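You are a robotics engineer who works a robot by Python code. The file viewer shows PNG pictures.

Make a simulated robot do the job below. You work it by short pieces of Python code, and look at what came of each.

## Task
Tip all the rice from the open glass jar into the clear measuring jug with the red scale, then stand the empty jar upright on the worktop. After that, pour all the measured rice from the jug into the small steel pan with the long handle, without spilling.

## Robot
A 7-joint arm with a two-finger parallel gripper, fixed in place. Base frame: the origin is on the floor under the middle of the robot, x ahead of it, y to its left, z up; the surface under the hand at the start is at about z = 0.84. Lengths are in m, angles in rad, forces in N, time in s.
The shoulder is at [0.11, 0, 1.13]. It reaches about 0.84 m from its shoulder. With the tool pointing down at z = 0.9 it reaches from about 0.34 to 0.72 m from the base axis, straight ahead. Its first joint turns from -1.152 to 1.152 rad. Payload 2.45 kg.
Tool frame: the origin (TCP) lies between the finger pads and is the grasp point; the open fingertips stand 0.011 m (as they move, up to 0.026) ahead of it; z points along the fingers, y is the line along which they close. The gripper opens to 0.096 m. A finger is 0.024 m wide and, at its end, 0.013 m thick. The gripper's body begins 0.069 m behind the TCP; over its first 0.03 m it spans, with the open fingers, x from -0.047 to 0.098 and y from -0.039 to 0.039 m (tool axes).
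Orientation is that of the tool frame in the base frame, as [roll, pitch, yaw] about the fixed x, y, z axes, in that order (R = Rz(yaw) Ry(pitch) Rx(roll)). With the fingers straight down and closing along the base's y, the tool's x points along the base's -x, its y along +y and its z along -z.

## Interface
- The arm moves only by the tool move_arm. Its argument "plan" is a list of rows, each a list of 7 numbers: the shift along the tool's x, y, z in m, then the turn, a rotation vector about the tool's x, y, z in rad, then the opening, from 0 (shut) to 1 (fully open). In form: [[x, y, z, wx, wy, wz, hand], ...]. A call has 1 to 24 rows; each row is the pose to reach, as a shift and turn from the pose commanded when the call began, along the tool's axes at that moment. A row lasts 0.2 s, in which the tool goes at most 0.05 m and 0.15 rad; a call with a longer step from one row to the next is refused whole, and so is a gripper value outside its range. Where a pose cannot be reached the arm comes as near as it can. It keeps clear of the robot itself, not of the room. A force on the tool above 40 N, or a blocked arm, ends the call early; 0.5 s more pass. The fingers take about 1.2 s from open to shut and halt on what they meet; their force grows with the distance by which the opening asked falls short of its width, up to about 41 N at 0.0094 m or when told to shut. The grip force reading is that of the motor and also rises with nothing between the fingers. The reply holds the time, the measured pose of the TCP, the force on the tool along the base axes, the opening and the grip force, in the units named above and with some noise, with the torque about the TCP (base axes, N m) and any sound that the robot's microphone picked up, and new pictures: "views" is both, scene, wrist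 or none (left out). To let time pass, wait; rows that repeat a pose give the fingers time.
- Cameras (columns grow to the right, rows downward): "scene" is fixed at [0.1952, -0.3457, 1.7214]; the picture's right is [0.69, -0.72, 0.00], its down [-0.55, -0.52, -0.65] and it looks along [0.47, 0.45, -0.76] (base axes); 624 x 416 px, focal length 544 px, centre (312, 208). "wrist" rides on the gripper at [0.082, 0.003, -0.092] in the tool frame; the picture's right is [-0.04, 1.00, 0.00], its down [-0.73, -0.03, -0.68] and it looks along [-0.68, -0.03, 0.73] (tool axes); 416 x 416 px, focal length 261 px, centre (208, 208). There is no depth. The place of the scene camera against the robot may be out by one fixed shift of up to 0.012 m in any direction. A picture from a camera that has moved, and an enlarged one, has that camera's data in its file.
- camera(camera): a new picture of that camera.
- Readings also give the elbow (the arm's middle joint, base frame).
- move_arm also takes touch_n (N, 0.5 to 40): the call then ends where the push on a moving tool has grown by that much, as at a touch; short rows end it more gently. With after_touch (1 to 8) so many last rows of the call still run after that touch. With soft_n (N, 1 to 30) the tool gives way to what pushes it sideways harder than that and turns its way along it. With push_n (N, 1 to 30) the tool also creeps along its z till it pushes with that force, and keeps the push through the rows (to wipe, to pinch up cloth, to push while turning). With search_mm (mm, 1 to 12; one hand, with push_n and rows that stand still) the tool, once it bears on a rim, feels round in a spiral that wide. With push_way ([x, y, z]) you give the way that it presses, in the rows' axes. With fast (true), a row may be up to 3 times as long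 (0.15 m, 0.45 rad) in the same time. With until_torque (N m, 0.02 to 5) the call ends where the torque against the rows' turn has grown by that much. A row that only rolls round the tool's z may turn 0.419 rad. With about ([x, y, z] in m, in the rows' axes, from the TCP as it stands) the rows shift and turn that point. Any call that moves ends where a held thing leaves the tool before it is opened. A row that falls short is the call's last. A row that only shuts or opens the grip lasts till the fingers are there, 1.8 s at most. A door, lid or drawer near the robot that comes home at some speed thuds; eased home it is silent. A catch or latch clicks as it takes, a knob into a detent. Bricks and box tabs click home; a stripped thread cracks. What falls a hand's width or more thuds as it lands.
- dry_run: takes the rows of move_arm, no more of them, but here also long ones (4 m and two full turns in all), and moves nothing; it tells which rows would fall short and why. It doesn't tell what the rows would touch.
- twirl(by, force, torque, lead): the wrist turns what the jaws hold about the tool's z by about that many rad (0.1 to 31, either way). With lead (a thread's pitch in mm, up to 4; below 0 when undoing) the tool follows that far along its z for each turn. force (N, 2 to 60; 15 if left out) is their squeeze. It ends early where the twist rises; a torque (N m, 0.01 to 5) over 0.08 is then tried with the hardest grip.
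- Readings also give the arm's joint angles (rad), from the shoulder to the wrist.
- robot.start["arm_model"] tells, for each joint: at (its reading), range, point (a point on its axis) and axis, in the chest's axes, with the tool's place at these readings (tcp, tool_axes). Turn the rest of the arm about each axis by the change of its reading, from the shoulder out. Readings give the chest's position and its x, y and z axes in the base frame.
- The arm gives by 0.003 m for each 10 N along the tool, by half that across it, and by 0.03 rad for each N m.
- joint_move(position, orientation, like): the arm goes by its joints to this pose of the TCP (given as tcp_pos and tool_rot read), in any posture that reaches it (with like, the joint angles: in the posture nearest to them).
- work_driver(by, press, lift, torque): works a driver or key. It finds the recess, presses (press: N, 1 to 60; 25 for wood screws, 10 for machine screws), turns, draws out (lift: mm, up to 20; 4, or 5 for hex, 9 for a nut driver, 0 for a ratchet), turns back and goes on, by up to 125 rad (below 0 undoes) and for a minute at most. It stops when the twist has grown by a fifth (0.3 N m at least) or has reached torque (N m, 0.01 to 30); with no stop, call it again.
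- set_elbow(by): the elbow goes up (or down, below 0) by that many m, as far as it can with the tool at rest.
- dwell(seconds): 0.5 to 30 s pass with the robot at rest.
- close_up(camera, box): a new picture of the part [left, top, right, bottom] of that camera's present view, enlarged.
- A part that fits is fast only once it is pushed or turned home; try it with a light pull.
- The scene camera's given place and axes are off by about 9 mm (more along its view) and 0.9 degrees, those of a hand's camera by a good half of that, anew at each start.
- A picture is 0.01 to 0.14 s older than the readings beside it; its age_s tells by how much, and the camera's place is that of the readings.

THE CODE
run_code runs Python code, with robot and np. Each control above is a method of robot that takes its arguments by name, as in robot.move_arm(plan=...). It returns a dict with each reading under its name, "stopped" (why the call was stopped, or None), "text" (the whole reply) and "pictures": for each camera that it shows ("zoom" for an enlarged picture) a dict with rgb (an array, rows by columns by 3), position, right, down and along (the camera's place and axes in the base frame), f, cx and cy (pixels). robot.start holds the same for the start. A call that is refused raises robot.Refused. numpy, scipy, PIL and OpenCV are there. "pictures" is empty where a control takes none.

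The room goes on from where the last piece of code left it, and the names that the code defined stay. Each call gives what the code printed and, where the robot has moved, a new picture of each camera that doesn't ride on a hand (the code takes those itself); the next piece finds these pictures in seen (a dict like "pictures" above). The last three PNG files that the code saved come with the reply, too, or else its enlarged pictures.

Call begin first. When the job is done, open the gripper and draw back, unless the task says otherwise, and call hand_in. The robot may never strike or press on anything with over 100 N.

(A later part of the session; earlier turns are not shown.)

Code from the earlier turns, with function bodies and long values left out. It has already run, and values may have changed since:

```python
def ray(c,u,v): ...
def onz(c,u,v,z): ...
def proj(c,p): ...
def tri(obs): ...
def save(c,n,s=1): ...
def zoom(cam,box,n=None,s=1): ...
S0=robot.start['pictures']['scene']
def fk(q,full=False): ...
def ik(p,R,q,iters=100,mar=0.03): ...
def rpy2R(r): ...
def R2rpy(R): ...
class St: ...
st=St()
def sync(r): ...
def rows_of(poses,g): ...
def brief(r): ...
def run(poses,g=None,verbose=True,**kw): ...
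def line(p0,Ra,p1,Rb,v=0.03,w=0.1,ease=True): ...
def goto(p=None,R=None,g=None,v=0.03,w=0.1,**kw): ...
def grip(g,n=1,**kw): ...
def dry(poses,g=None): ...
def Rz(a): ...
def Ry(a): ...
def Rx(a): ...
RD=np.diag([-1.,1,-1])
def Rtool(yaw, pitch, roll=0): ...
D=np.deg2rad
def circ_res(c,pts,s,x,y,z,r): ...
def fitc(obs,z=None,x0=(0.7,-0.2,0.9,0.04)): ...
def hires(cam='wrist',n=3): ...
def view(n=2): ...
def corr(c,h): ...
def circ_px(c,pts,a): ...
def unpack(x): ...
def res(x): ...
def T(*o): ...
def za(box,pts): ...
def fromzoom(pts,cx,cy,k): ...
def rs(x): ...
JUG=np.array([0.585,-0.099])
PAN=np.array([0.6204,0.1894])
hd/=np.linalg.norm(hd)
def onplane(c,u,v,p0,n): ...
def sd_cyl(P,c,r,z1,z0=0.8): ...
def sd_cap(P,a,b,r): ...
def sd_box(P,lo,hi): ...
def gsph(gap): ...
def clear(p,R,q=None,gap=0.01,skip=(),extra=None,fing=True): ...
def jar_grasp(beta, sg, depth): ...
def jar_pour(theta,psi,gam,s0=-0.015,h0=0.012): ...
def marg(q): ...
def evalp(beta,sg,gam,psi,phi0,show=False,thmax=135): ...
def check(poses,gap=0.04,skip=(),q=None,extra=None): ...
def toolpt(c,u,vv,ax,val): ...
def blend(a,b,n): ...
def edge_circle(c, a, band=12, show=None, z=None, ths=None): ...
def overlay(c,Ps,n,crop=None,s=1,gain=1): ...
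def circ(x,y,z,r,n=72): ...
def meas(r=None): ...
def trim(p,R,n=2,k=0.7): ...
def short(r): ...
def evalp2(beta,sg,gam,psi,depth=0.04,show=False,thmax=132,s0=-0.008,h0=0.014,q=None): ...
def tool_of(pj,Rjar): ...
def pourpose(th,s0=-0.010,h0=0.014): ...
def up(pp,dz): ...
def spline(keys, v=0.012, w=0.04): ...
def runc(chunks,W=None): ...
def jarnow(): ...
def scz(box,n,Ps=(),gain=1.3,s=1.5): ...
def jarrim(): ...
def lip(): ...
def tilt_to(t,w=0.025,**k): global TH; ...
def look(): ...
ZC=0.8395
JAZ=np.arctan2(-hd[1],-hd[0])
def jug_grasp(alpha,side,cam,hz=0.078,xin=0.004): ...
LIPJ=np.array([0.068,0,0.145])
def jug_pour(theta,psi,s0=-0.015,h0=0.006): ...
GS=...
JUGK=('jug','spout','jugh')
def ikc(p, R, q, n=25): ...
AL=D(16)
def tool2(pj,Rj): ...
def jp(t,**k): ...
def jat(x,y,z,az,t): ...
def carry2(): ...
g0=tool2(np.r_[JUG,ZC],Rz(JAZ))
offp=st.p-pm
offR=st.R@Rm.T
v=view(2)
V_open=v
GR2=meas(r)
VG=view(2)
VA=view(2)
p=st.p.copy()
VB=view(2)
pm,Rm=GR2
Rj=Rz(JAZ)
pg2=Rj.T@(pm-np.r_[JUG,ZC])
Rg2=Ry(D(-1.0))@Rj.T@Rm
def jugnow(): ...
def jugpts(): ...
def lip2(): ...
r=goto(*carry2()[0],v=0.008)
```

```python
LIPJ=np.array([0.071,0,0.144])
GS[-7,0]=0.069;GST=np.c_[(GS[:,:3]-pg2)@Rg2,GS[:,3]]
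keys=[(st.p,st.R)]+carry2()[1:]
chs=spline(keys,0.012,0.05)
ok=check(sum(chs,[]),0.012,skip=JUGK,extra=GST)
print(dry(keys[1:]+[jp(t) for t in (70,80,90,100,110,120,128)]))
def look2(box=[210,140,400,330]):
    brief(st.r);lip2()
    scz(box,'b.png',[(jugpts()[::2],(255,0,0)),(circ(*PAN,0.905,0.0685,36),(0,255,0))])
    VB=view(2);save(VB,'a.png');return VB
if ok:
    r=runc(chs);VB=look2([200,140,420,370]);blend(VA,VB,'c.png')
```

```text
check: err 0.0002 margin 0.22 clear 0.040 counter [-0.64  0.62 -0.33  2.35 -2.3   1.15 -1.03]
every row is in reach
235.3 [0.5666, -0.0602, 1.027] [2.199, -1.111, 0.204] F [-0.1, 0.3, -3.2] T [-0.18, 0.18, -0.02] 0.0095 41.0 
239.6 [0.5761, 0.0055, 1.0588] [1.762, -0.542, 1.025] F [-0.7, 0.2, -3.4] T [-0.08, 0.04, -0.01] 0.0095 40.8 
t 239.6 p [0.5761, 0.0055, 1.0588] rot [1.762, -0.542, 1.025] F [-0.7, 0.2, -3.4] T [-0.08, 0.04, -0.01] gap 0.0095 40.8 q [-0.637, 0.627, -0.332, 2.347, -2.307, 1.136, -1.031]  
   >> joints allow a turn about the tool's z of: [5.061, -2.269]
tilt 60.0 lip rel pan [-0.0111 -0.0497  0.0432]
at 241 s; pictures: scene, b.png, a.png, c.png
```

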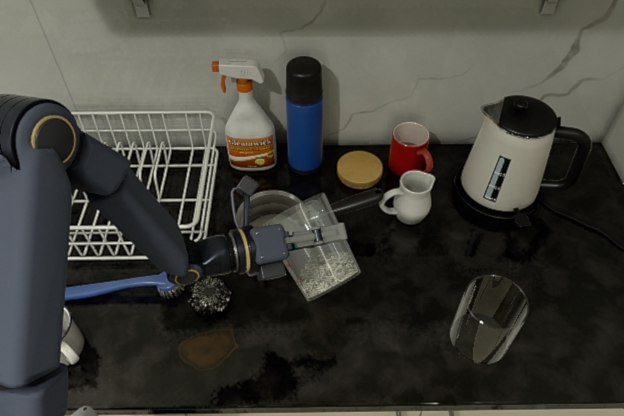

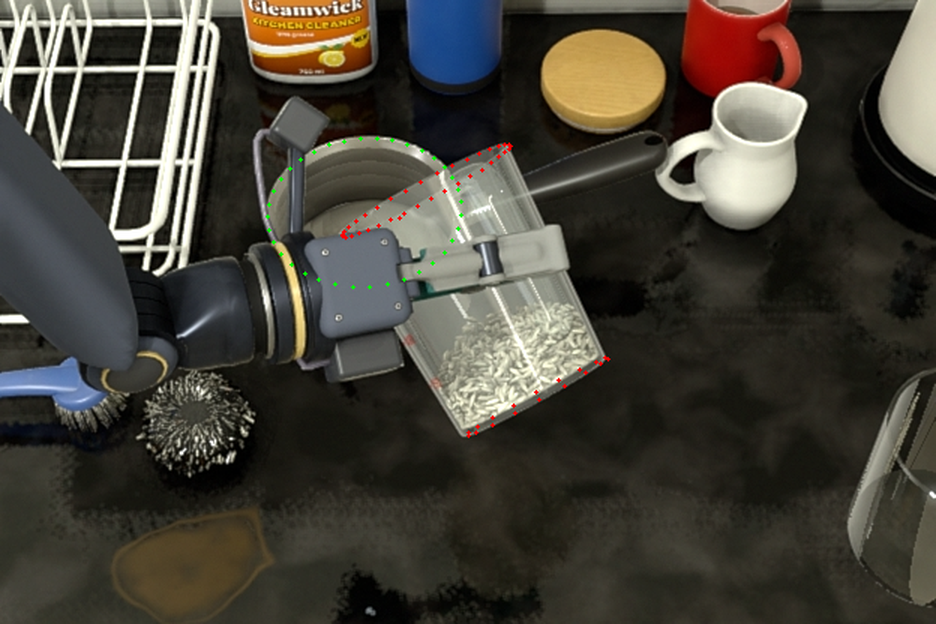

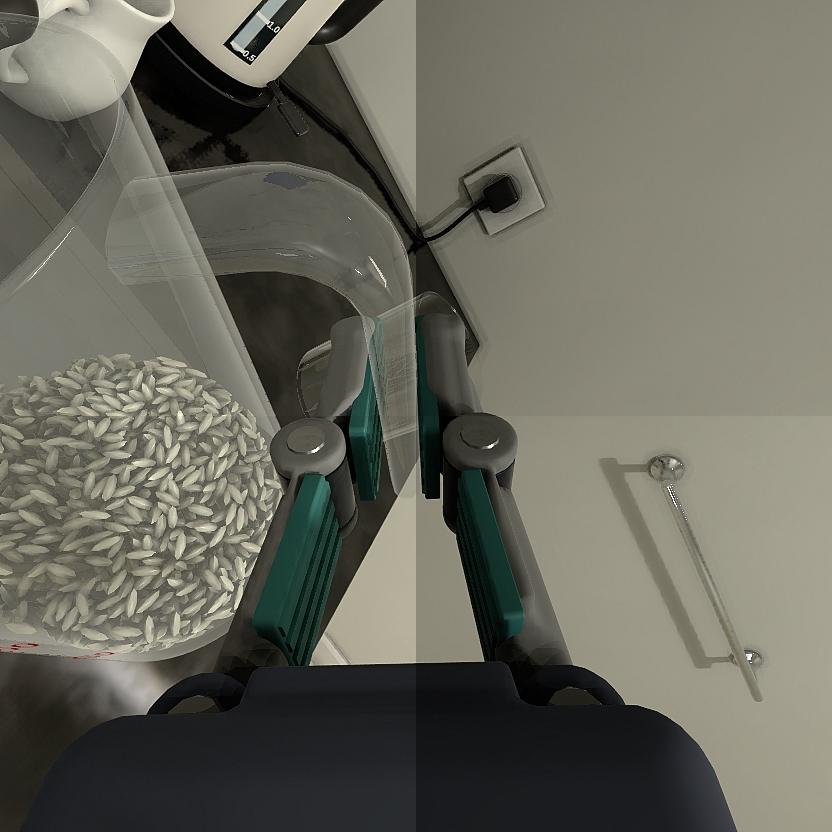

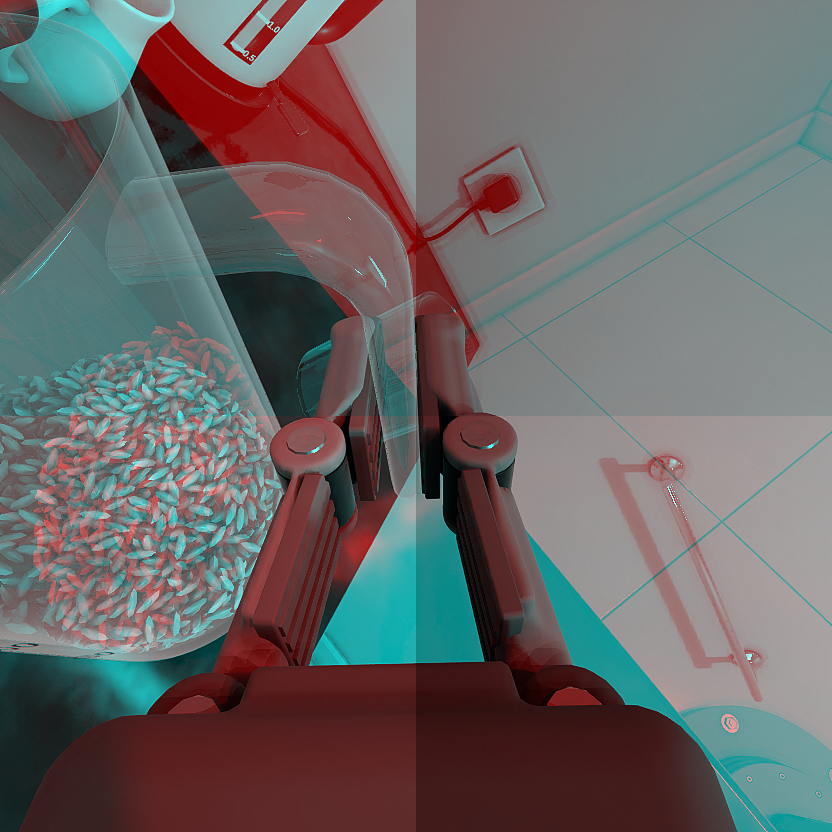

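```python
TH=60
def tilt2(t,w=0.025,**k):
    global TH
    ts=np.linspace(TH,t,max(2,int(abs(t-TH)/3)+1))[1:]
    chs=spline([(st.p,st.R)]+[jp(x,**k) for x in ts],0.008,w)
    check(sum(chs,[]),0.012,skip=JUGK+('pan',),extra=GST);check(sum(chs,[]),0.012,skip=JUGK,extra=GST)
    r=runc(chs);TH=t;return r
r=tilt2(92,0.03,s0=-0.016,h0=0.009);VB=look2()
```

```text
check: err 0.0002 margin 0.21 clear 0.035 panh [-0.91  0.75 -0.33  2.04 -1.9   1.22 -1.83]
check: err 0.0002 margin 0.21 clear 0.011 pan [-0.91  0.75 -0.33  2.04 -1.9   1.22 -1.83]
245.2 [0.5994, 0.1174, 1.0836] [1.586, -0.013, 1.08] F [0.1, -0.2, -3.1] T [0.11, 0.03, -0.02] 0.0095 40.7 
t 245.2 p [0.5994, 0.1174, 1.0836] rot [1.586, -0.013, 1.08] F [0.1, -0.2, -3.1] T [0.11, 0.03, -0.02] gap 0.0095 40.7 q [-0.902, 0.756, -0.328, 2.039, -1.897, 1.211, -1.829]  
   >> joints allow a turn about the tool's z of: [5.236, -1.222]
tilt 91.8 lip rel pan [-0.0043 -0.015   0.0118]
at 247 s; pictures: scene, b.png, a.png
```

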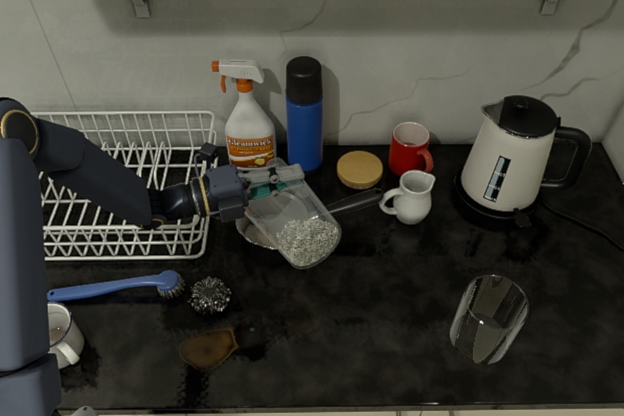

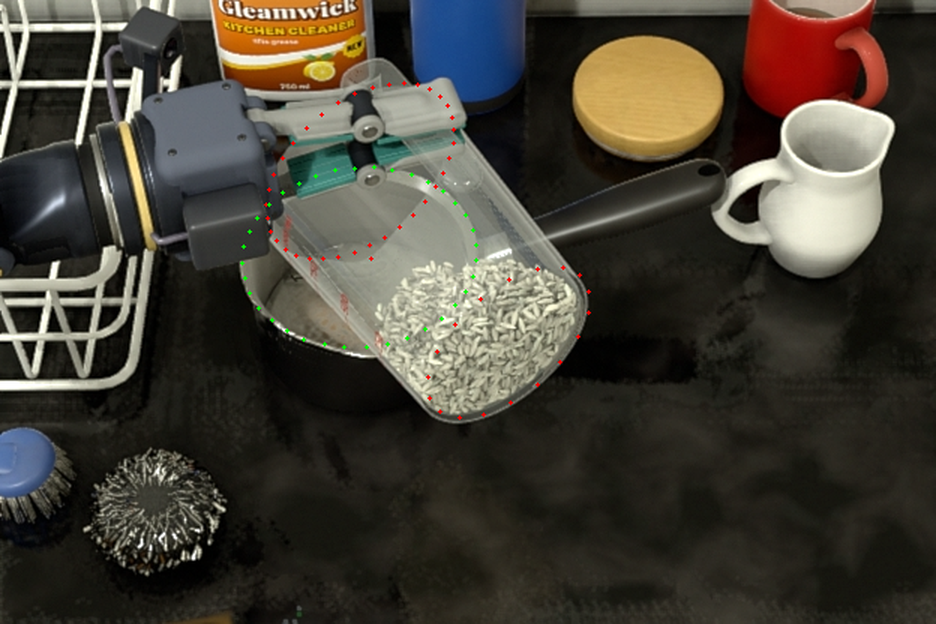

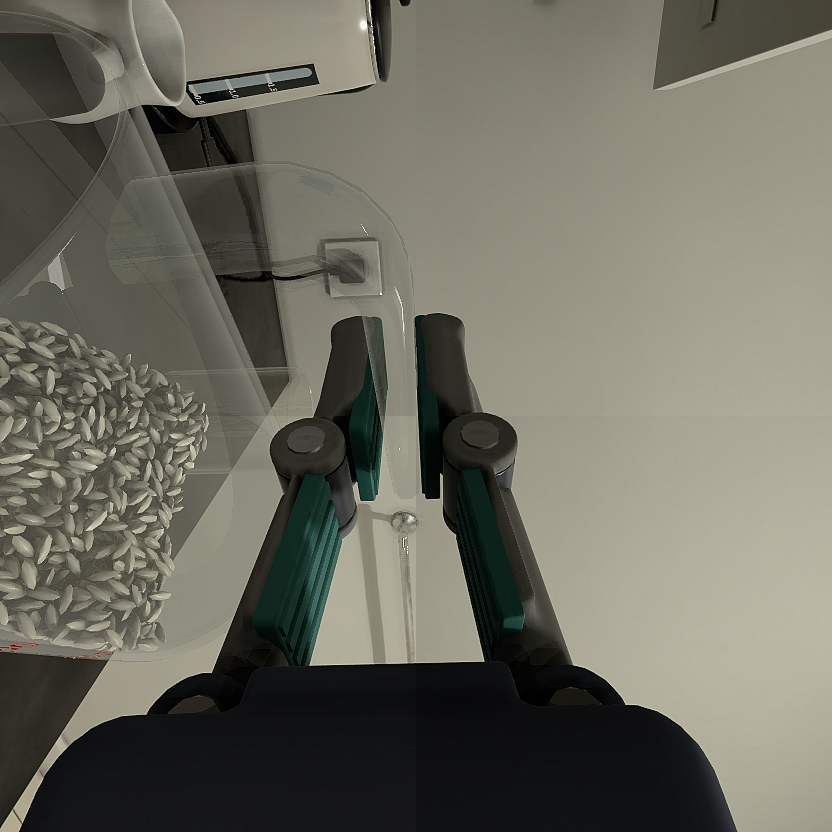

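```python
def tilt2(t,w=0.025,s0=-0.016,h=0.002):
    global TH
    a=(st.p,st.R);b=jp(t,s0=s0,h0=h);b0=jp(TH,s0=s0,h0=h);off=a[0]-b0[0]
    ts=np.linspace(TH,t,max(2,int(abs(t-TH)/2)+1))[1:]
    keys=[a]+[(jp(x,s0=s0,h0=h)[0]+off*(1-(x-TH)/(t-TH)),jp(x,s0=s0,h0=h)[1]) for x in ts]
    chs=spline(keys,0.008,w)
    if not check(sum(chs,[]),0.012,skip=JUGK+('pan',),extra=GST):return
    r=runc(chs);TH=t;return r
r=tilt2(104,0.012);r=robot.dwell(seconds=2);st.r=r;VB=look2([210,150,370,300])
```

```text
check: err 0.0000 margin 0.16 clear 0.030 panh [-0.96  0.84 -0.33  1.93 -1.83  1.26 -2.08]
251.1 [0.6085, 0.1507, 1.0821] [1.529, 0.184, 1.077] F [0.3, -0.5, -2.9] T [0.12, 0.0, -0.01] 0.0095 40.6 
t 253.6 p [0.6084, 0.1507, 1.0821] rot [1.529, 0.184, 1.077] F [0.5, 0.3, -2.3] T [0.1, 0.0, -0.02] gap 0.0095 40.8 q [-0.953, 0.836, -0.332, 1.923, -1.833, 1.255, -2.072]  
   >> mean force: [-0.01, 0.2, -2.86]
tilt 103.6 lip rel pan [-0.0028 -0.0161  0.0017]
at 254 s; pictures: scene, b.png, a.png
```

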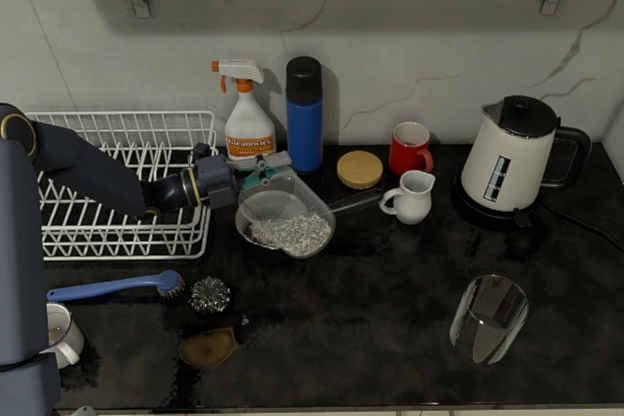

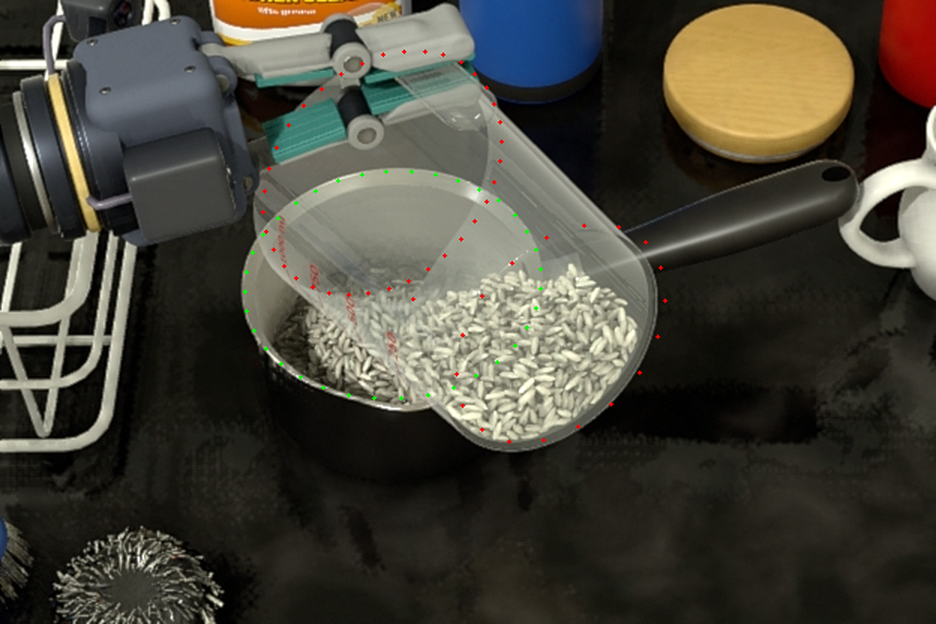

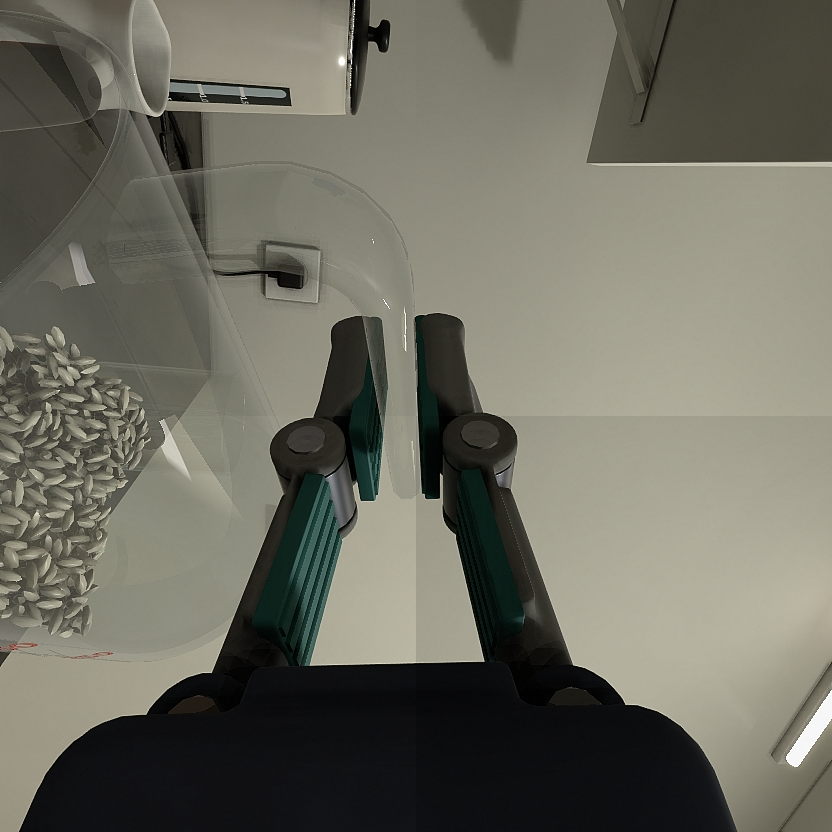

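```python
r=tilt2(112,0.006,s0=-0.014,h=0.004);r=robot.dwell(seconds=3);st.r=r;VB=look2([210,150,370,300])
```

```text
check: err 0.0000 margin 0.13 clear 0.031 panh [-0.99  0.88 -0.34  1.84 -1.8   1.29 -2.26]
257.0 [0.61, 0.1646, 1.0836] [1.503, 0.252, 1.071] F [-0.1, -0.9, -2.4] T [0.12, -0.03, 0.01] 0.0095 40.7 
260.0 [0.6129, 0.1775, 1.0856] [1.481, 0.322, 1.063] F [0.8, -0.1, -2.6] T [0.07, -0.03, 0.05] 0.0095 41.1 
t 263.5 p [0.6129, 0.1774, 1.0857] rot [1.481, 0.322, 1.063] F [0.1, -0.9, -1.9] T [0.06, 0.0, -0.03] gap 0.0095 41.4 q [-0.922, 0.871, -0.253, 1.834, -1.833, 1.339, -2.272]  
   >> mean force: [-0.09, 0.13, -1.49]
tilt 111.9 lip rel pan [-0.0027 -0.0147  0.0037]
at 264 s; pictures: scene, b.png, a.png
```

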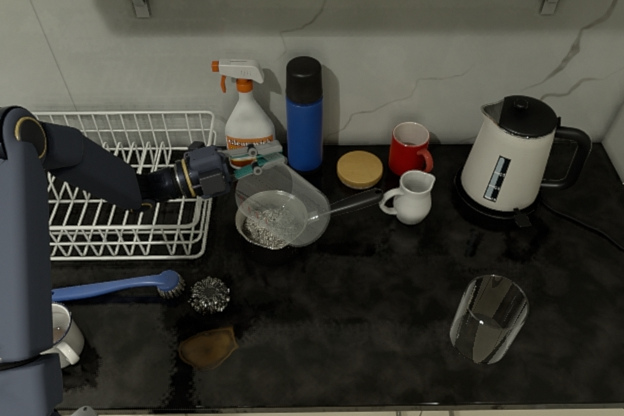

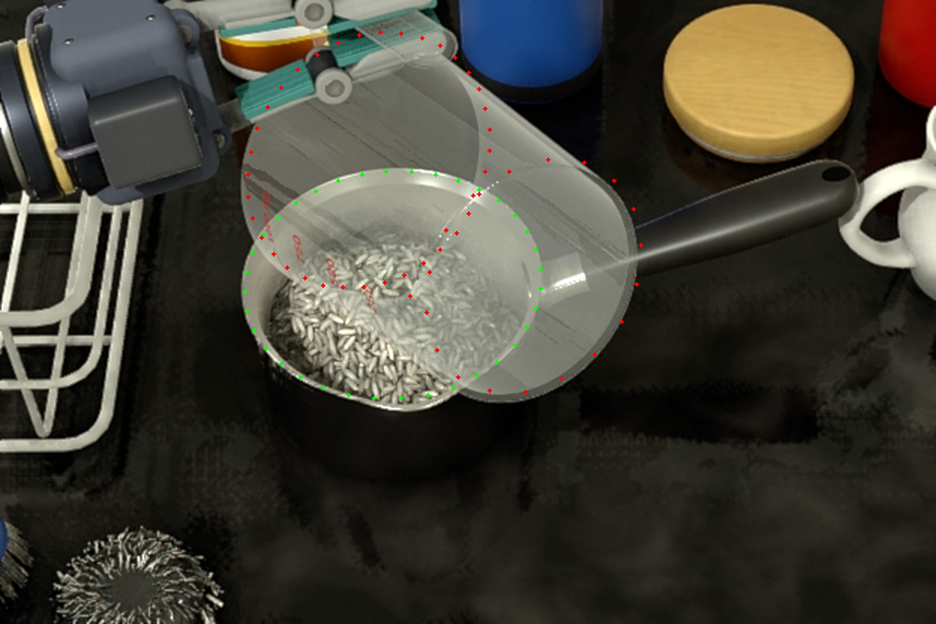

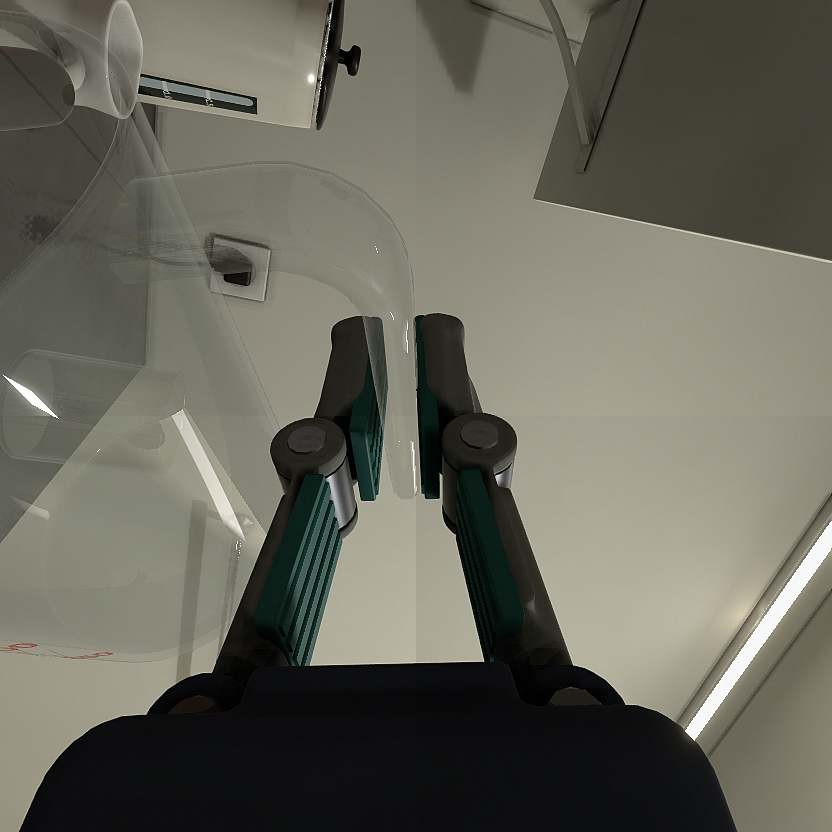

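```python
r=tilt2(121,0.02,s0=-0.012,h=0.014);r=robot.dwell(seconds=3);st.r=r;brief(r);lip2()
scz([215,160,345,265],'b.png')
```

```text
check: err 0.0001 margin 0.16 clear 0.036 panh [-0.96  0.91 -0.26  1.74 -1.81  1.36 -2.48]
266.4 [0.6201, 0.2074, 1.0934] [1.433, 0.473, 1.046] F [-0.1, 0.2, -1.7] T [0.05, -0.03, 0.0] 0.0095 40.9 
t 269.4 p [0.62, 0.2074, 1.0932] rot [1.433, 0.473, 1.048] F [0.1, 0.2, -1.5] T [0.11, 0.0, 0.0] gap 0.0095 40.8 q [-0.904, 0.897, -0.192, 1.742, -1.845, 1.398, -2.491]  
   >> mean force: [0.14, -0.01, -1.41]
tilt 120.9 lip rel pan [-0.0019 -0.0117  0.0137]
at 269 s; pictures: scene, b.png
```

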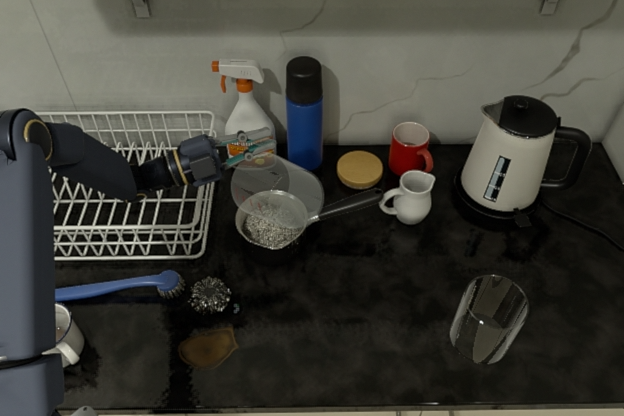

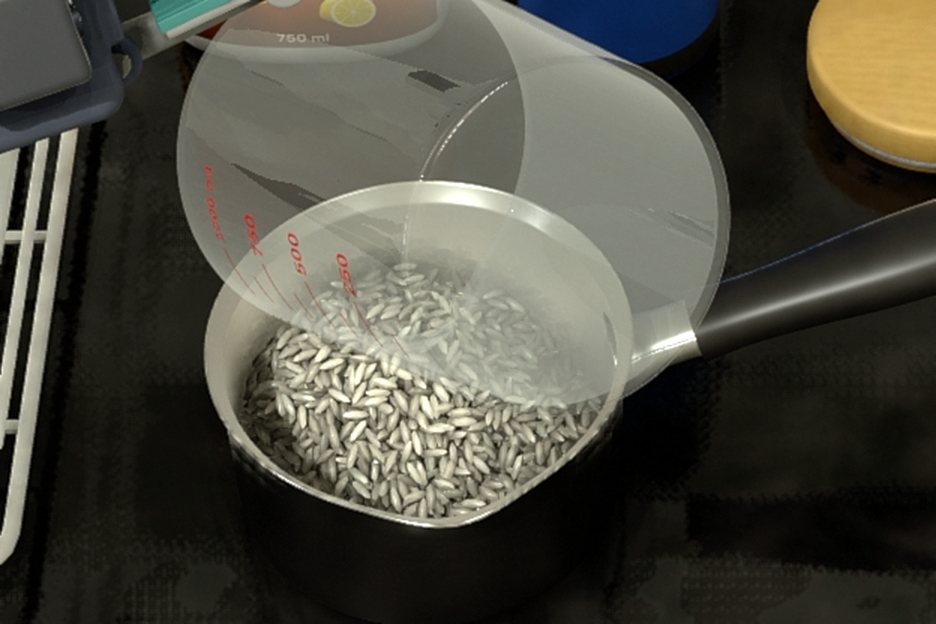

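```python
keys=[(st.p,st.R)]+[up(jp(t),0.018) for t in (112,100,90,80,70)]+[up(jp(60),0.008)]+carry2()[-2::-1]+[jat(*JUG,ZC+0.014,np.rad2deg(JAZ),0)]
chs=spline(keys,0.014,0.06)
ok=check(sum(chs,[]),0.012,skip=JUGK,extra=GST);print(dry(keys[1:]))
if ok:
    r=runc(chs);brief(r)
    VB=view(2);blend(VA,VB,'c.png');scz([300,230,450,390],'b.png',[(jugpts(),(255,0,0))])
```

```text
check: err 0.0002 margin 0.21 clear 0.013 pan [-0.29  0.98 -0.04  2.04 -1.48  1.27 -0.08]
every row is in reach
273.3 [0.5823, 0.0327, 1.0831] [1.713, -0.412, 1.048] F [0.2, -0.3, -2.2] T [-0.01, -0.01, 0.0] 0.0095 40.8 
277.6 [0.5673, -0.06, 1.0292] [2.192, -1.104, 0.22] F [-0.2, -0.1, -2.0] T [-0.1, 0.09, -0.02] 0.0095 40.5 
281.4 [0.4911, -0.1146, 0.9327] [-2.998, -1.277, -1.5] F [-0.6, 0.3, -0.8] T [0.0, 0.16, 0.02] 0.0095 41.0 
t 281.4 p [0.4911, -0.1146, 0.9327] rot [-2.998, -1.277, -1.5] F [-0.6, 0.3, -0.8] T [0.0, 0.16, 0.02] gap 0.0095 41.0 q [-0.288, 0.984, -0.031, 2.035, -1.48, 1.264, -0.089]  
   >> joints allow a turn about the tool's z of: [3.142, -2.793]
at 282 s; pictures: scene, c.png, b.png
```

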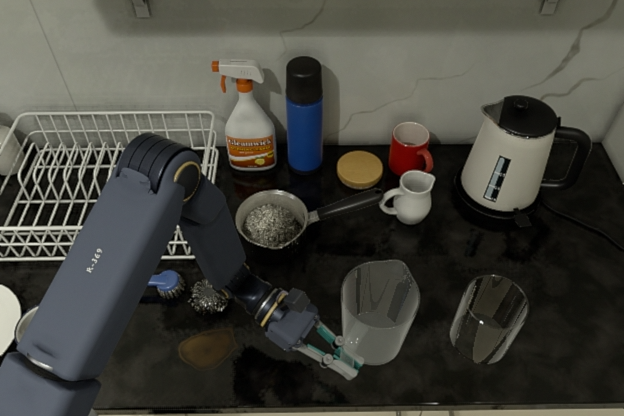

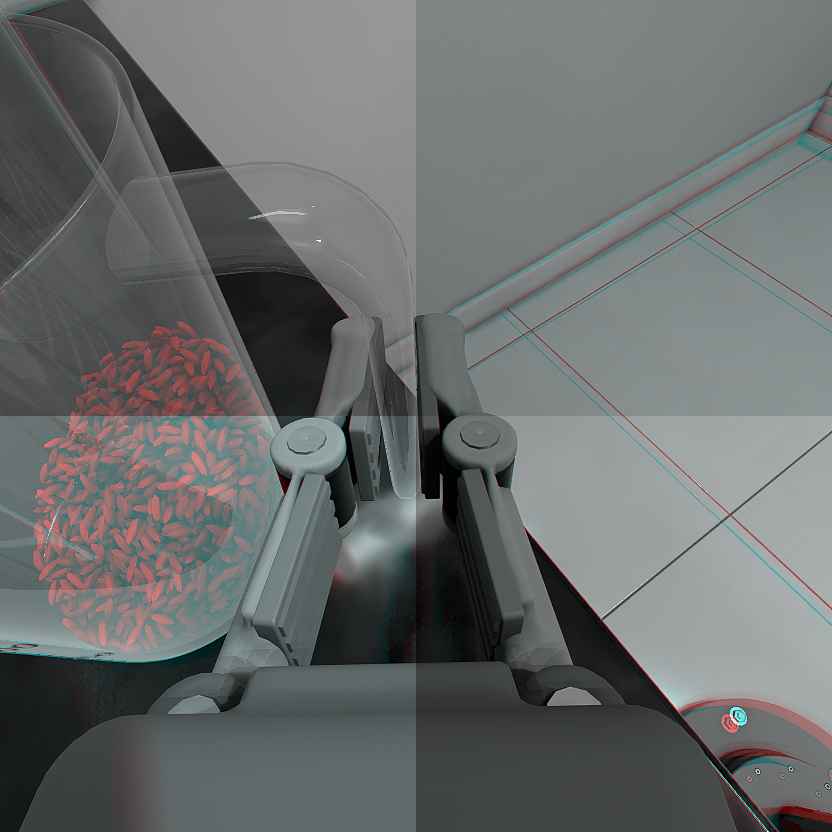

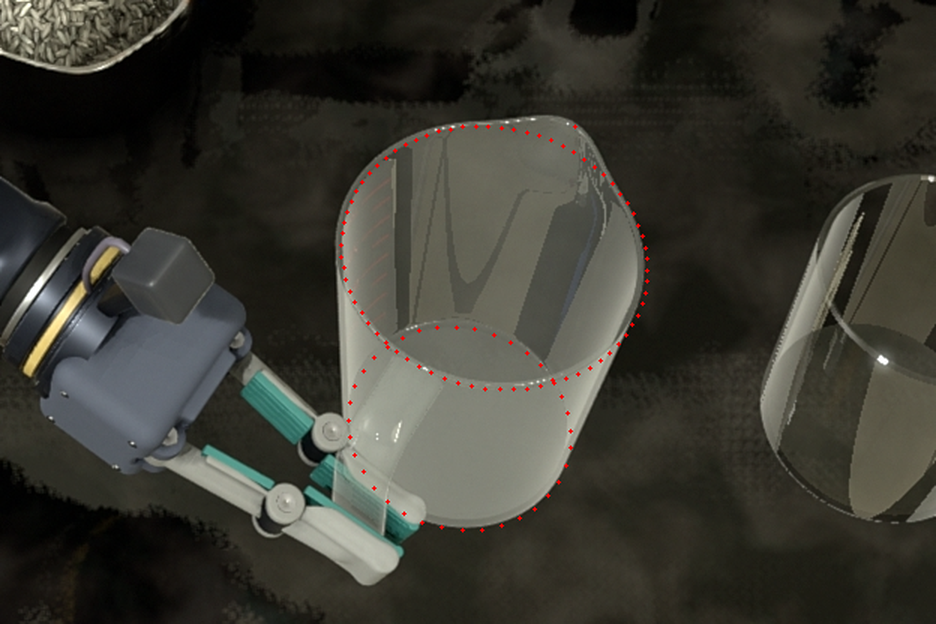

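```python
r=goto(st.p-[0,0,0.009],v=0.003)
for i in range(10):
    r=run([(st.p-[0,0,0.001],st.R)]*4,verbose=False);short(r)
    if r['ft_force'][2]>0.0 and r['tcp_pos'][2]<0.9225:break
r=robot.dwell(seconds=1);brief(r)
```

```text
t 283.5 p [0.4913, -0.1131, 0.9234] rot [-2.998, -1.277, -1.5] F [0.5, 0.3, -2.0] T [0.0, 0.14, 0.01] gap 0.0095 40.8 q [-0.288, 1.011, -0.033, 2.023, -1.484, 1.26, -0.072]  
   >> joints allow a turn about the tool's z of: [3.84, -2.793]
284.4 [0.491, -0.1133, 0.922] [-2.998, -1.277, -1.498] F [0.8, 0.1, -1.2] T [-0.03, 0.13, 0.03] 0.0095 41.1 
285.3 [0.4927, -0.1128, 0.9208] [-2.999, -1.277, -1.498] F [0.5, -0.5, -2.3] T [0.0, 0.14, 0.0] 0.0095 41.9 
286.2 [0.4932, -0.1131, 0.9199] [-2.998, -1.277, -1.498] F [0.2, 0.0, -2.0] T [0.0, 0.14, 0.0] 0.0095 40.6 
287.1 [0.4931, -0.1132, 0.9197] [-2.995, -1.277, -1.503] F [-0.1, 0.1, -1.2] T [-0.01, 0.14, -0.03] 0.0095 41.4 
288.0 [0.4928, -0.1124, 0.918] [-2.976, -1.282, -1.524] F [-0.2, 0.3, 3.6] T [-0.08, -0.05, 0.01] 0.0095 40.6 
t 289.0 p [0.4928, -0.1124, 0.918] rot [-2.976, -1.282, -1.524] F [-0.9, -0.4, 3.0] T [-0.07, -0.04, -0.01] gap 0.0095 40.8 q [-0.291, 1.028, -0.035, 2.014, -1.485, 1.262, -0.058]  
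   >> mean force: [-1.09, 0.13, 2.61]
at 289 s; pictures: scene
```

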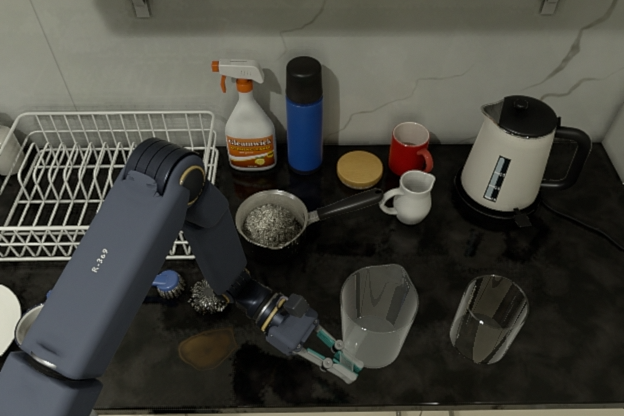

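```python
r=grip(0.16,1);r=grip(0.25,1);sync(r)
r=goto(st.p-0.075*st.R[:,2]+np.r_[hd,0]*0.001,v=0.006,touch_n=3)
if not r['bad']:
    r=goto(st.p+[0,0,0.13],v=0.02)
    v=view(2);save(v,'a.png')
```

```text
t 290.6 p [0.4928, -0.1124, 0.9179] rot [-2.978, -1.279, -1.521] F [-0.5, 0.2, 0.2] T [0.02, 0.02, 0.0] gap 0.0152 0.0 q [-0.291, 1.028, -0.035, 2.012, -1.485, 1.262, -0.059]  
   >> mean force: [0.27, 0.11, 0.27]
   >> joints allow a turn about the tool's z of: [3.84, -2.793]
t 291.5 p [0.4928, -0.1123, 0.918] rot [-2.978, -1.279, -1.521] F [0.9, 0.1, -0.1] T [0.02, 0.0, 0.02] gap 0.0239 0.6 q [-0.291, 1.028, -0.035, 2.012, -1.485, 1.262, -0.059]  
   >> mean force: [0.0, -0.05, 0.21]
   >> joints allow a turn about the tool's z of: [3.84, -2.793]
t 295.2 p [0.475, -0.0422, 0.9385] rot [-2.981, -1.28, -1.518] F [0.3, 0.6, -0.5] T [0.0, 0.0, 0.02] gap 0.0239 0.0 q [-0.415, 0.972, 0.058, 2.011, -1.312, 1.37, -0.099]  
   >> joints allow a turn about the tool's z of: [3.491, -2.967]
t 297.5 p [0.4749, -0.0444, 1.0688] rot [-2.979, -1.278, -1.522] F [0.0, 0.0, -0.2] T [-0.02, 0.0, 0.01] gap 0.0239 0.1 q [-0.405, 0.581, 0.068, 2.101, -1.246, 1.45, -0.393]  
   >> joints allow a turn about the tool's z of: [3.491, -2.618]
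at 298 s; pictures: scene, a.png
```

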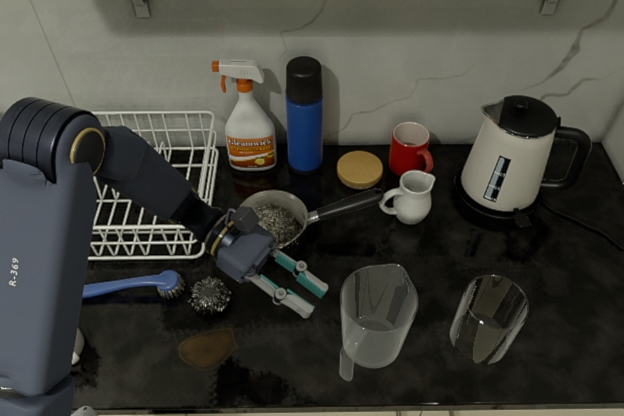

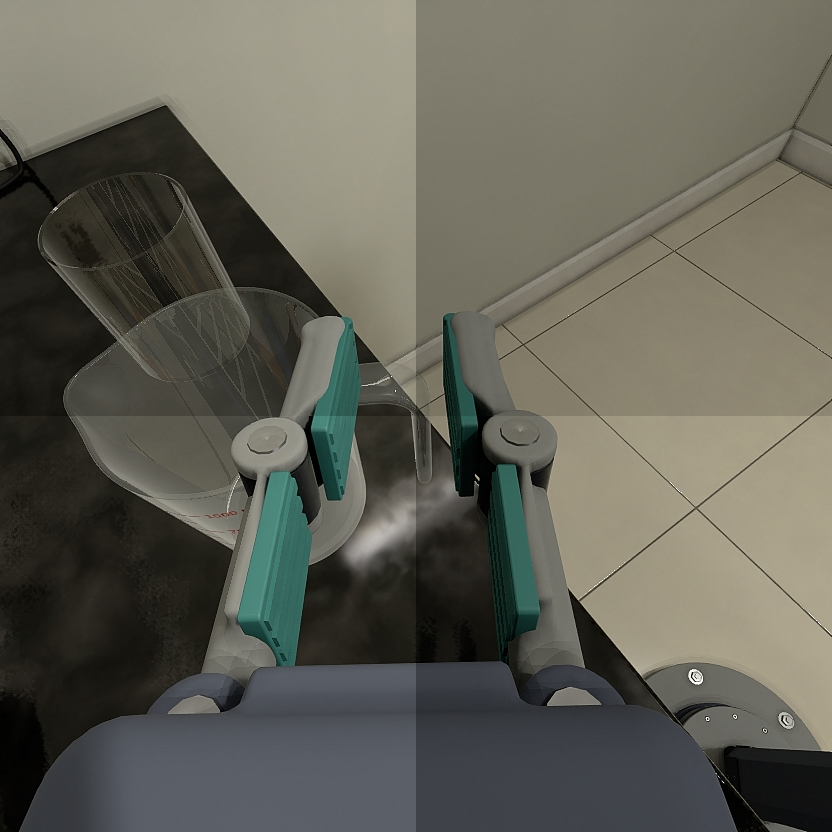

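```python
k1=(np.array([0.48,-0.02,1.15]),Rtool(JAZ-D(90),D(20),np.pi))
k2=(np.array([0.50,0.02,1.22]),Rtool(D(0),D(0)))
keys=[(st.p,st.R),k1,k2];chs=spline(keys,0.03,0.11)
ok=check(sum(chs,[]),0.096);print(dry(keys[1:]))
if ok:
    for ch in chs:
        r=run(ch,1.0)
        if r['bad']:break
    v=view(3);save(v,'a.png')
    r=goto([0.435,0.037,1.345],RD)
    SF=hires('scene',3);save(SF,'b.png')
    SE=robot.camera(camera='scene')['pictures']['scene'];blend(S0,SE,'c.png')
```

```text
check: err 0.0002 margin 0.47 clear 0.080 jug [-0.05  0.2  -0.    1.48  0.    1.47  0.05]
every row is in reach
t 301.4 p [0.4841, -0.0105, 1.1654] rot [-3.081, -0.275, -1.804] F [0.3, 0.5, 1.0] T [-0.01, 0.03, 0.0] gap 0.096 0.1 q [-0.024, 0.187, 0.124, 1.705, -0.311, 1.311, -1.11]  
   >> joints allow a turn about the tool's z of: [4.189, -1.92]
t 304.8 p [0.4992, 0.0186, 1.2192] rot [-3.14, -0.001, 3.14] F [0.1, -0.6, 0.6] T [0.01, -0.03, -0.01] gap 0.096 0.2 q [-0.058, 0.201, -0.007, 1.48, -0.002, 1.464, 0.051]  
   >> joints allow a turn about the tool's z of: [2.967, -3.142]
t 307.3 p [0.4341, 0.0353, 1.3446] rot [-3.14, -0.001, -3.141] F [-0.3, 0.0, -0.3] T [-0.01, -0.03, -0.01] gap 0.096 0.0 q [-0.096, 0.068, 0.021, 1.211, -0.005, 1.864, 0.113]  
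   >> joints allow a turn about the tool's z of: [2.793, -3.142]
at 307 s; pictures: scene, a.png, b.png, c.png
```

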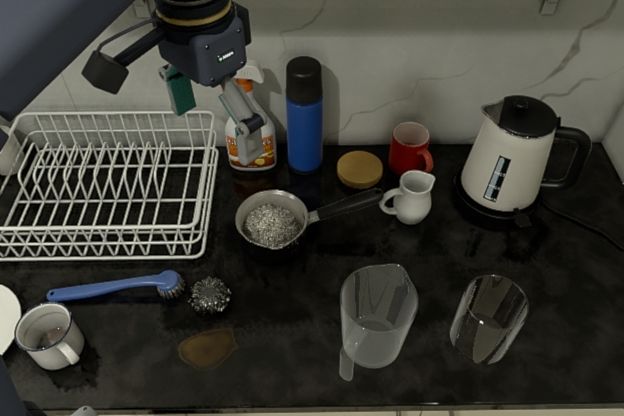

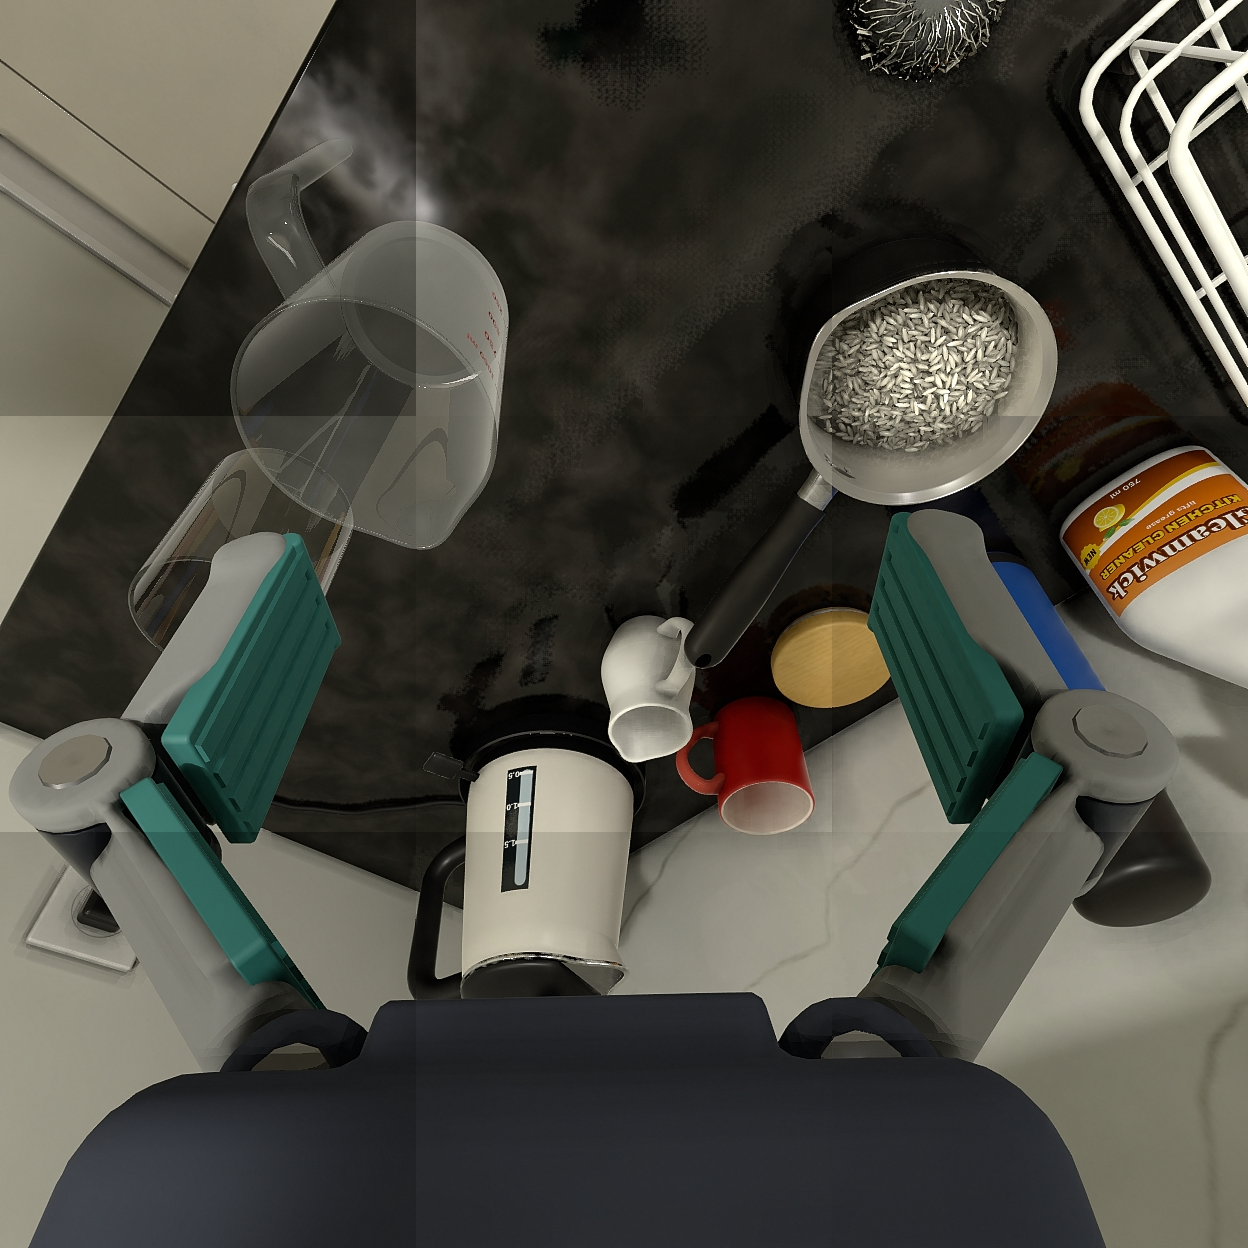

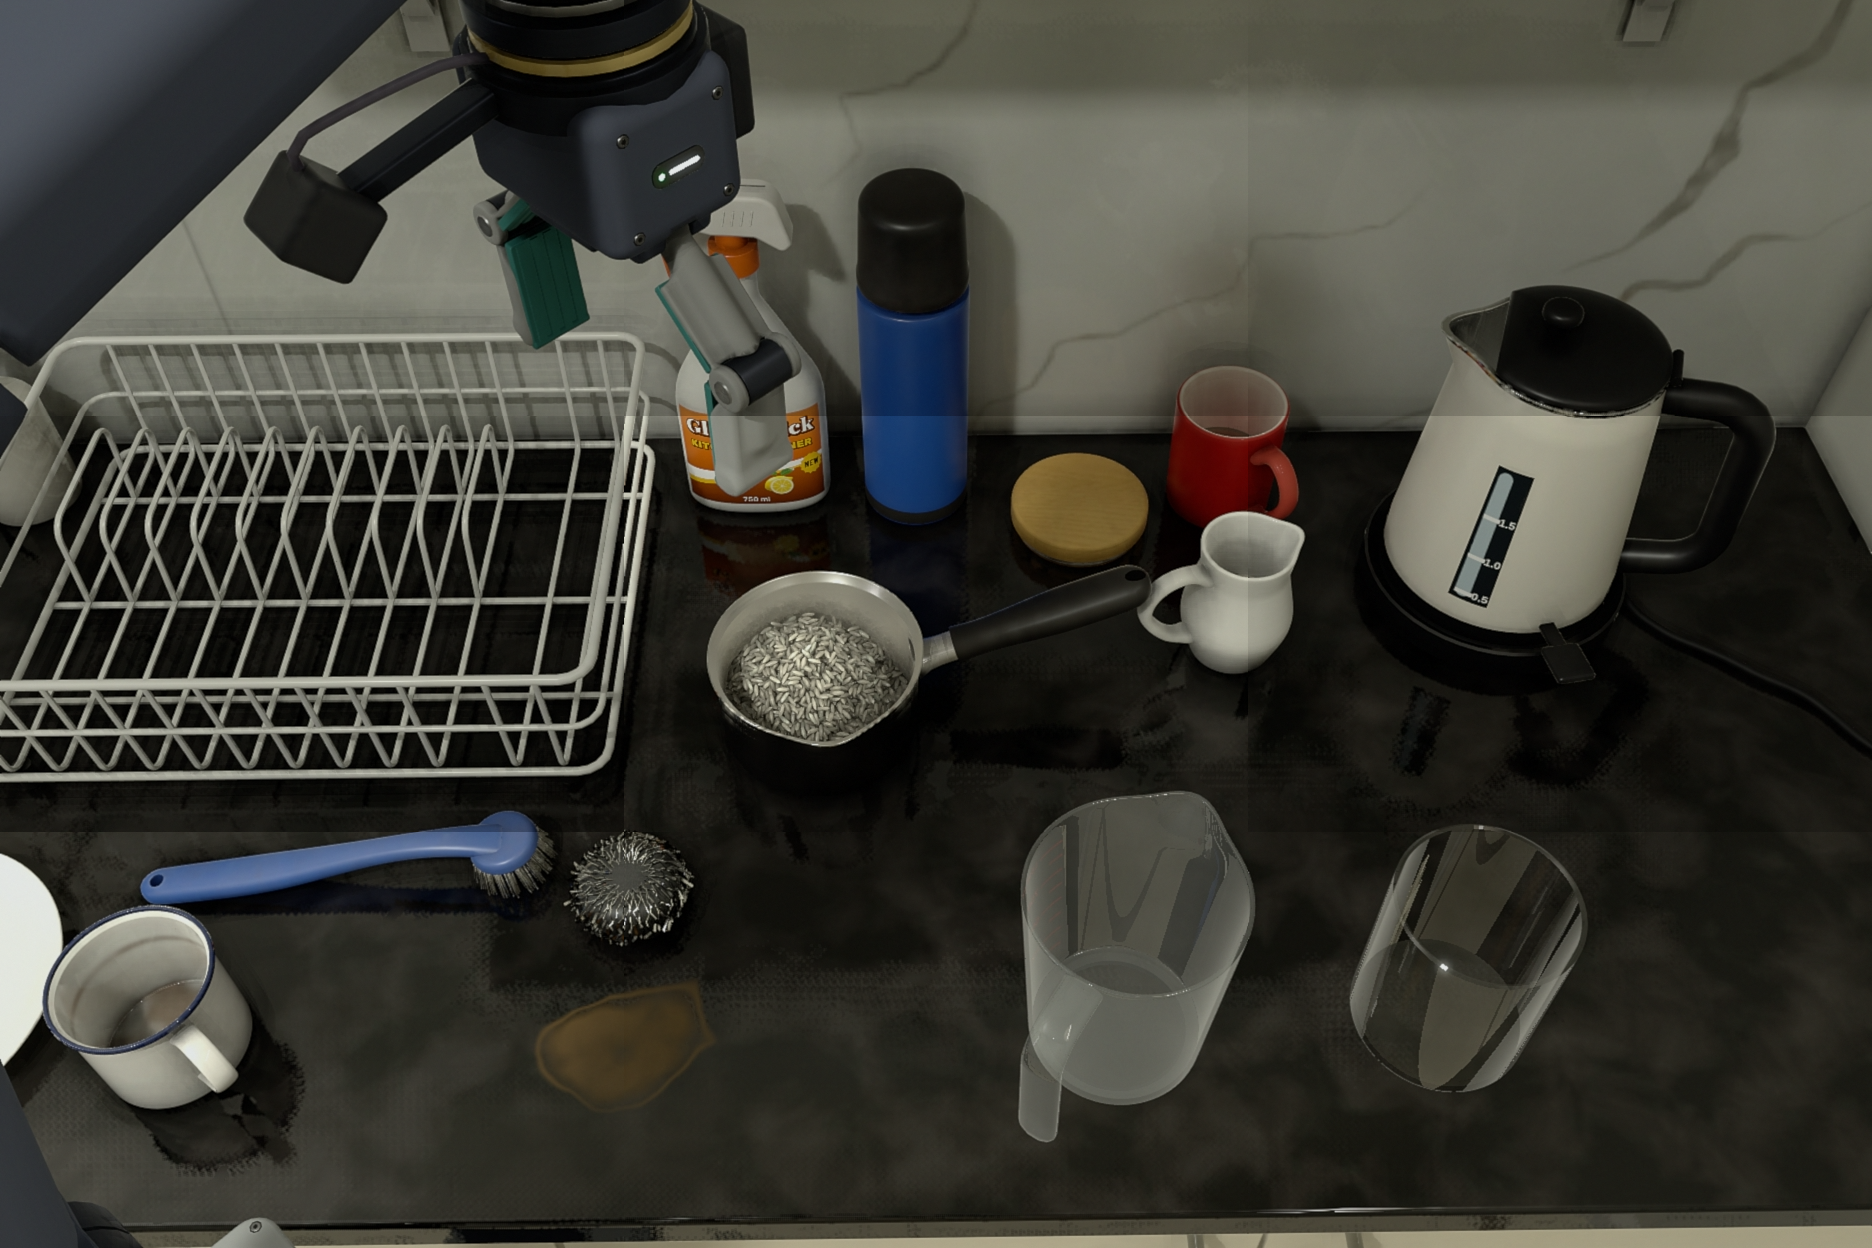

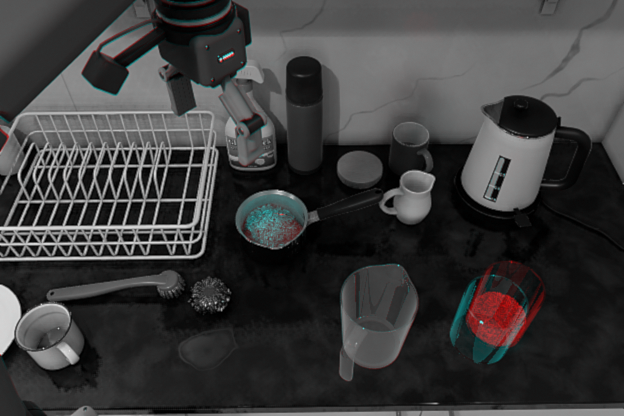

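Request:
hand_in()

```text
Handed in.
```

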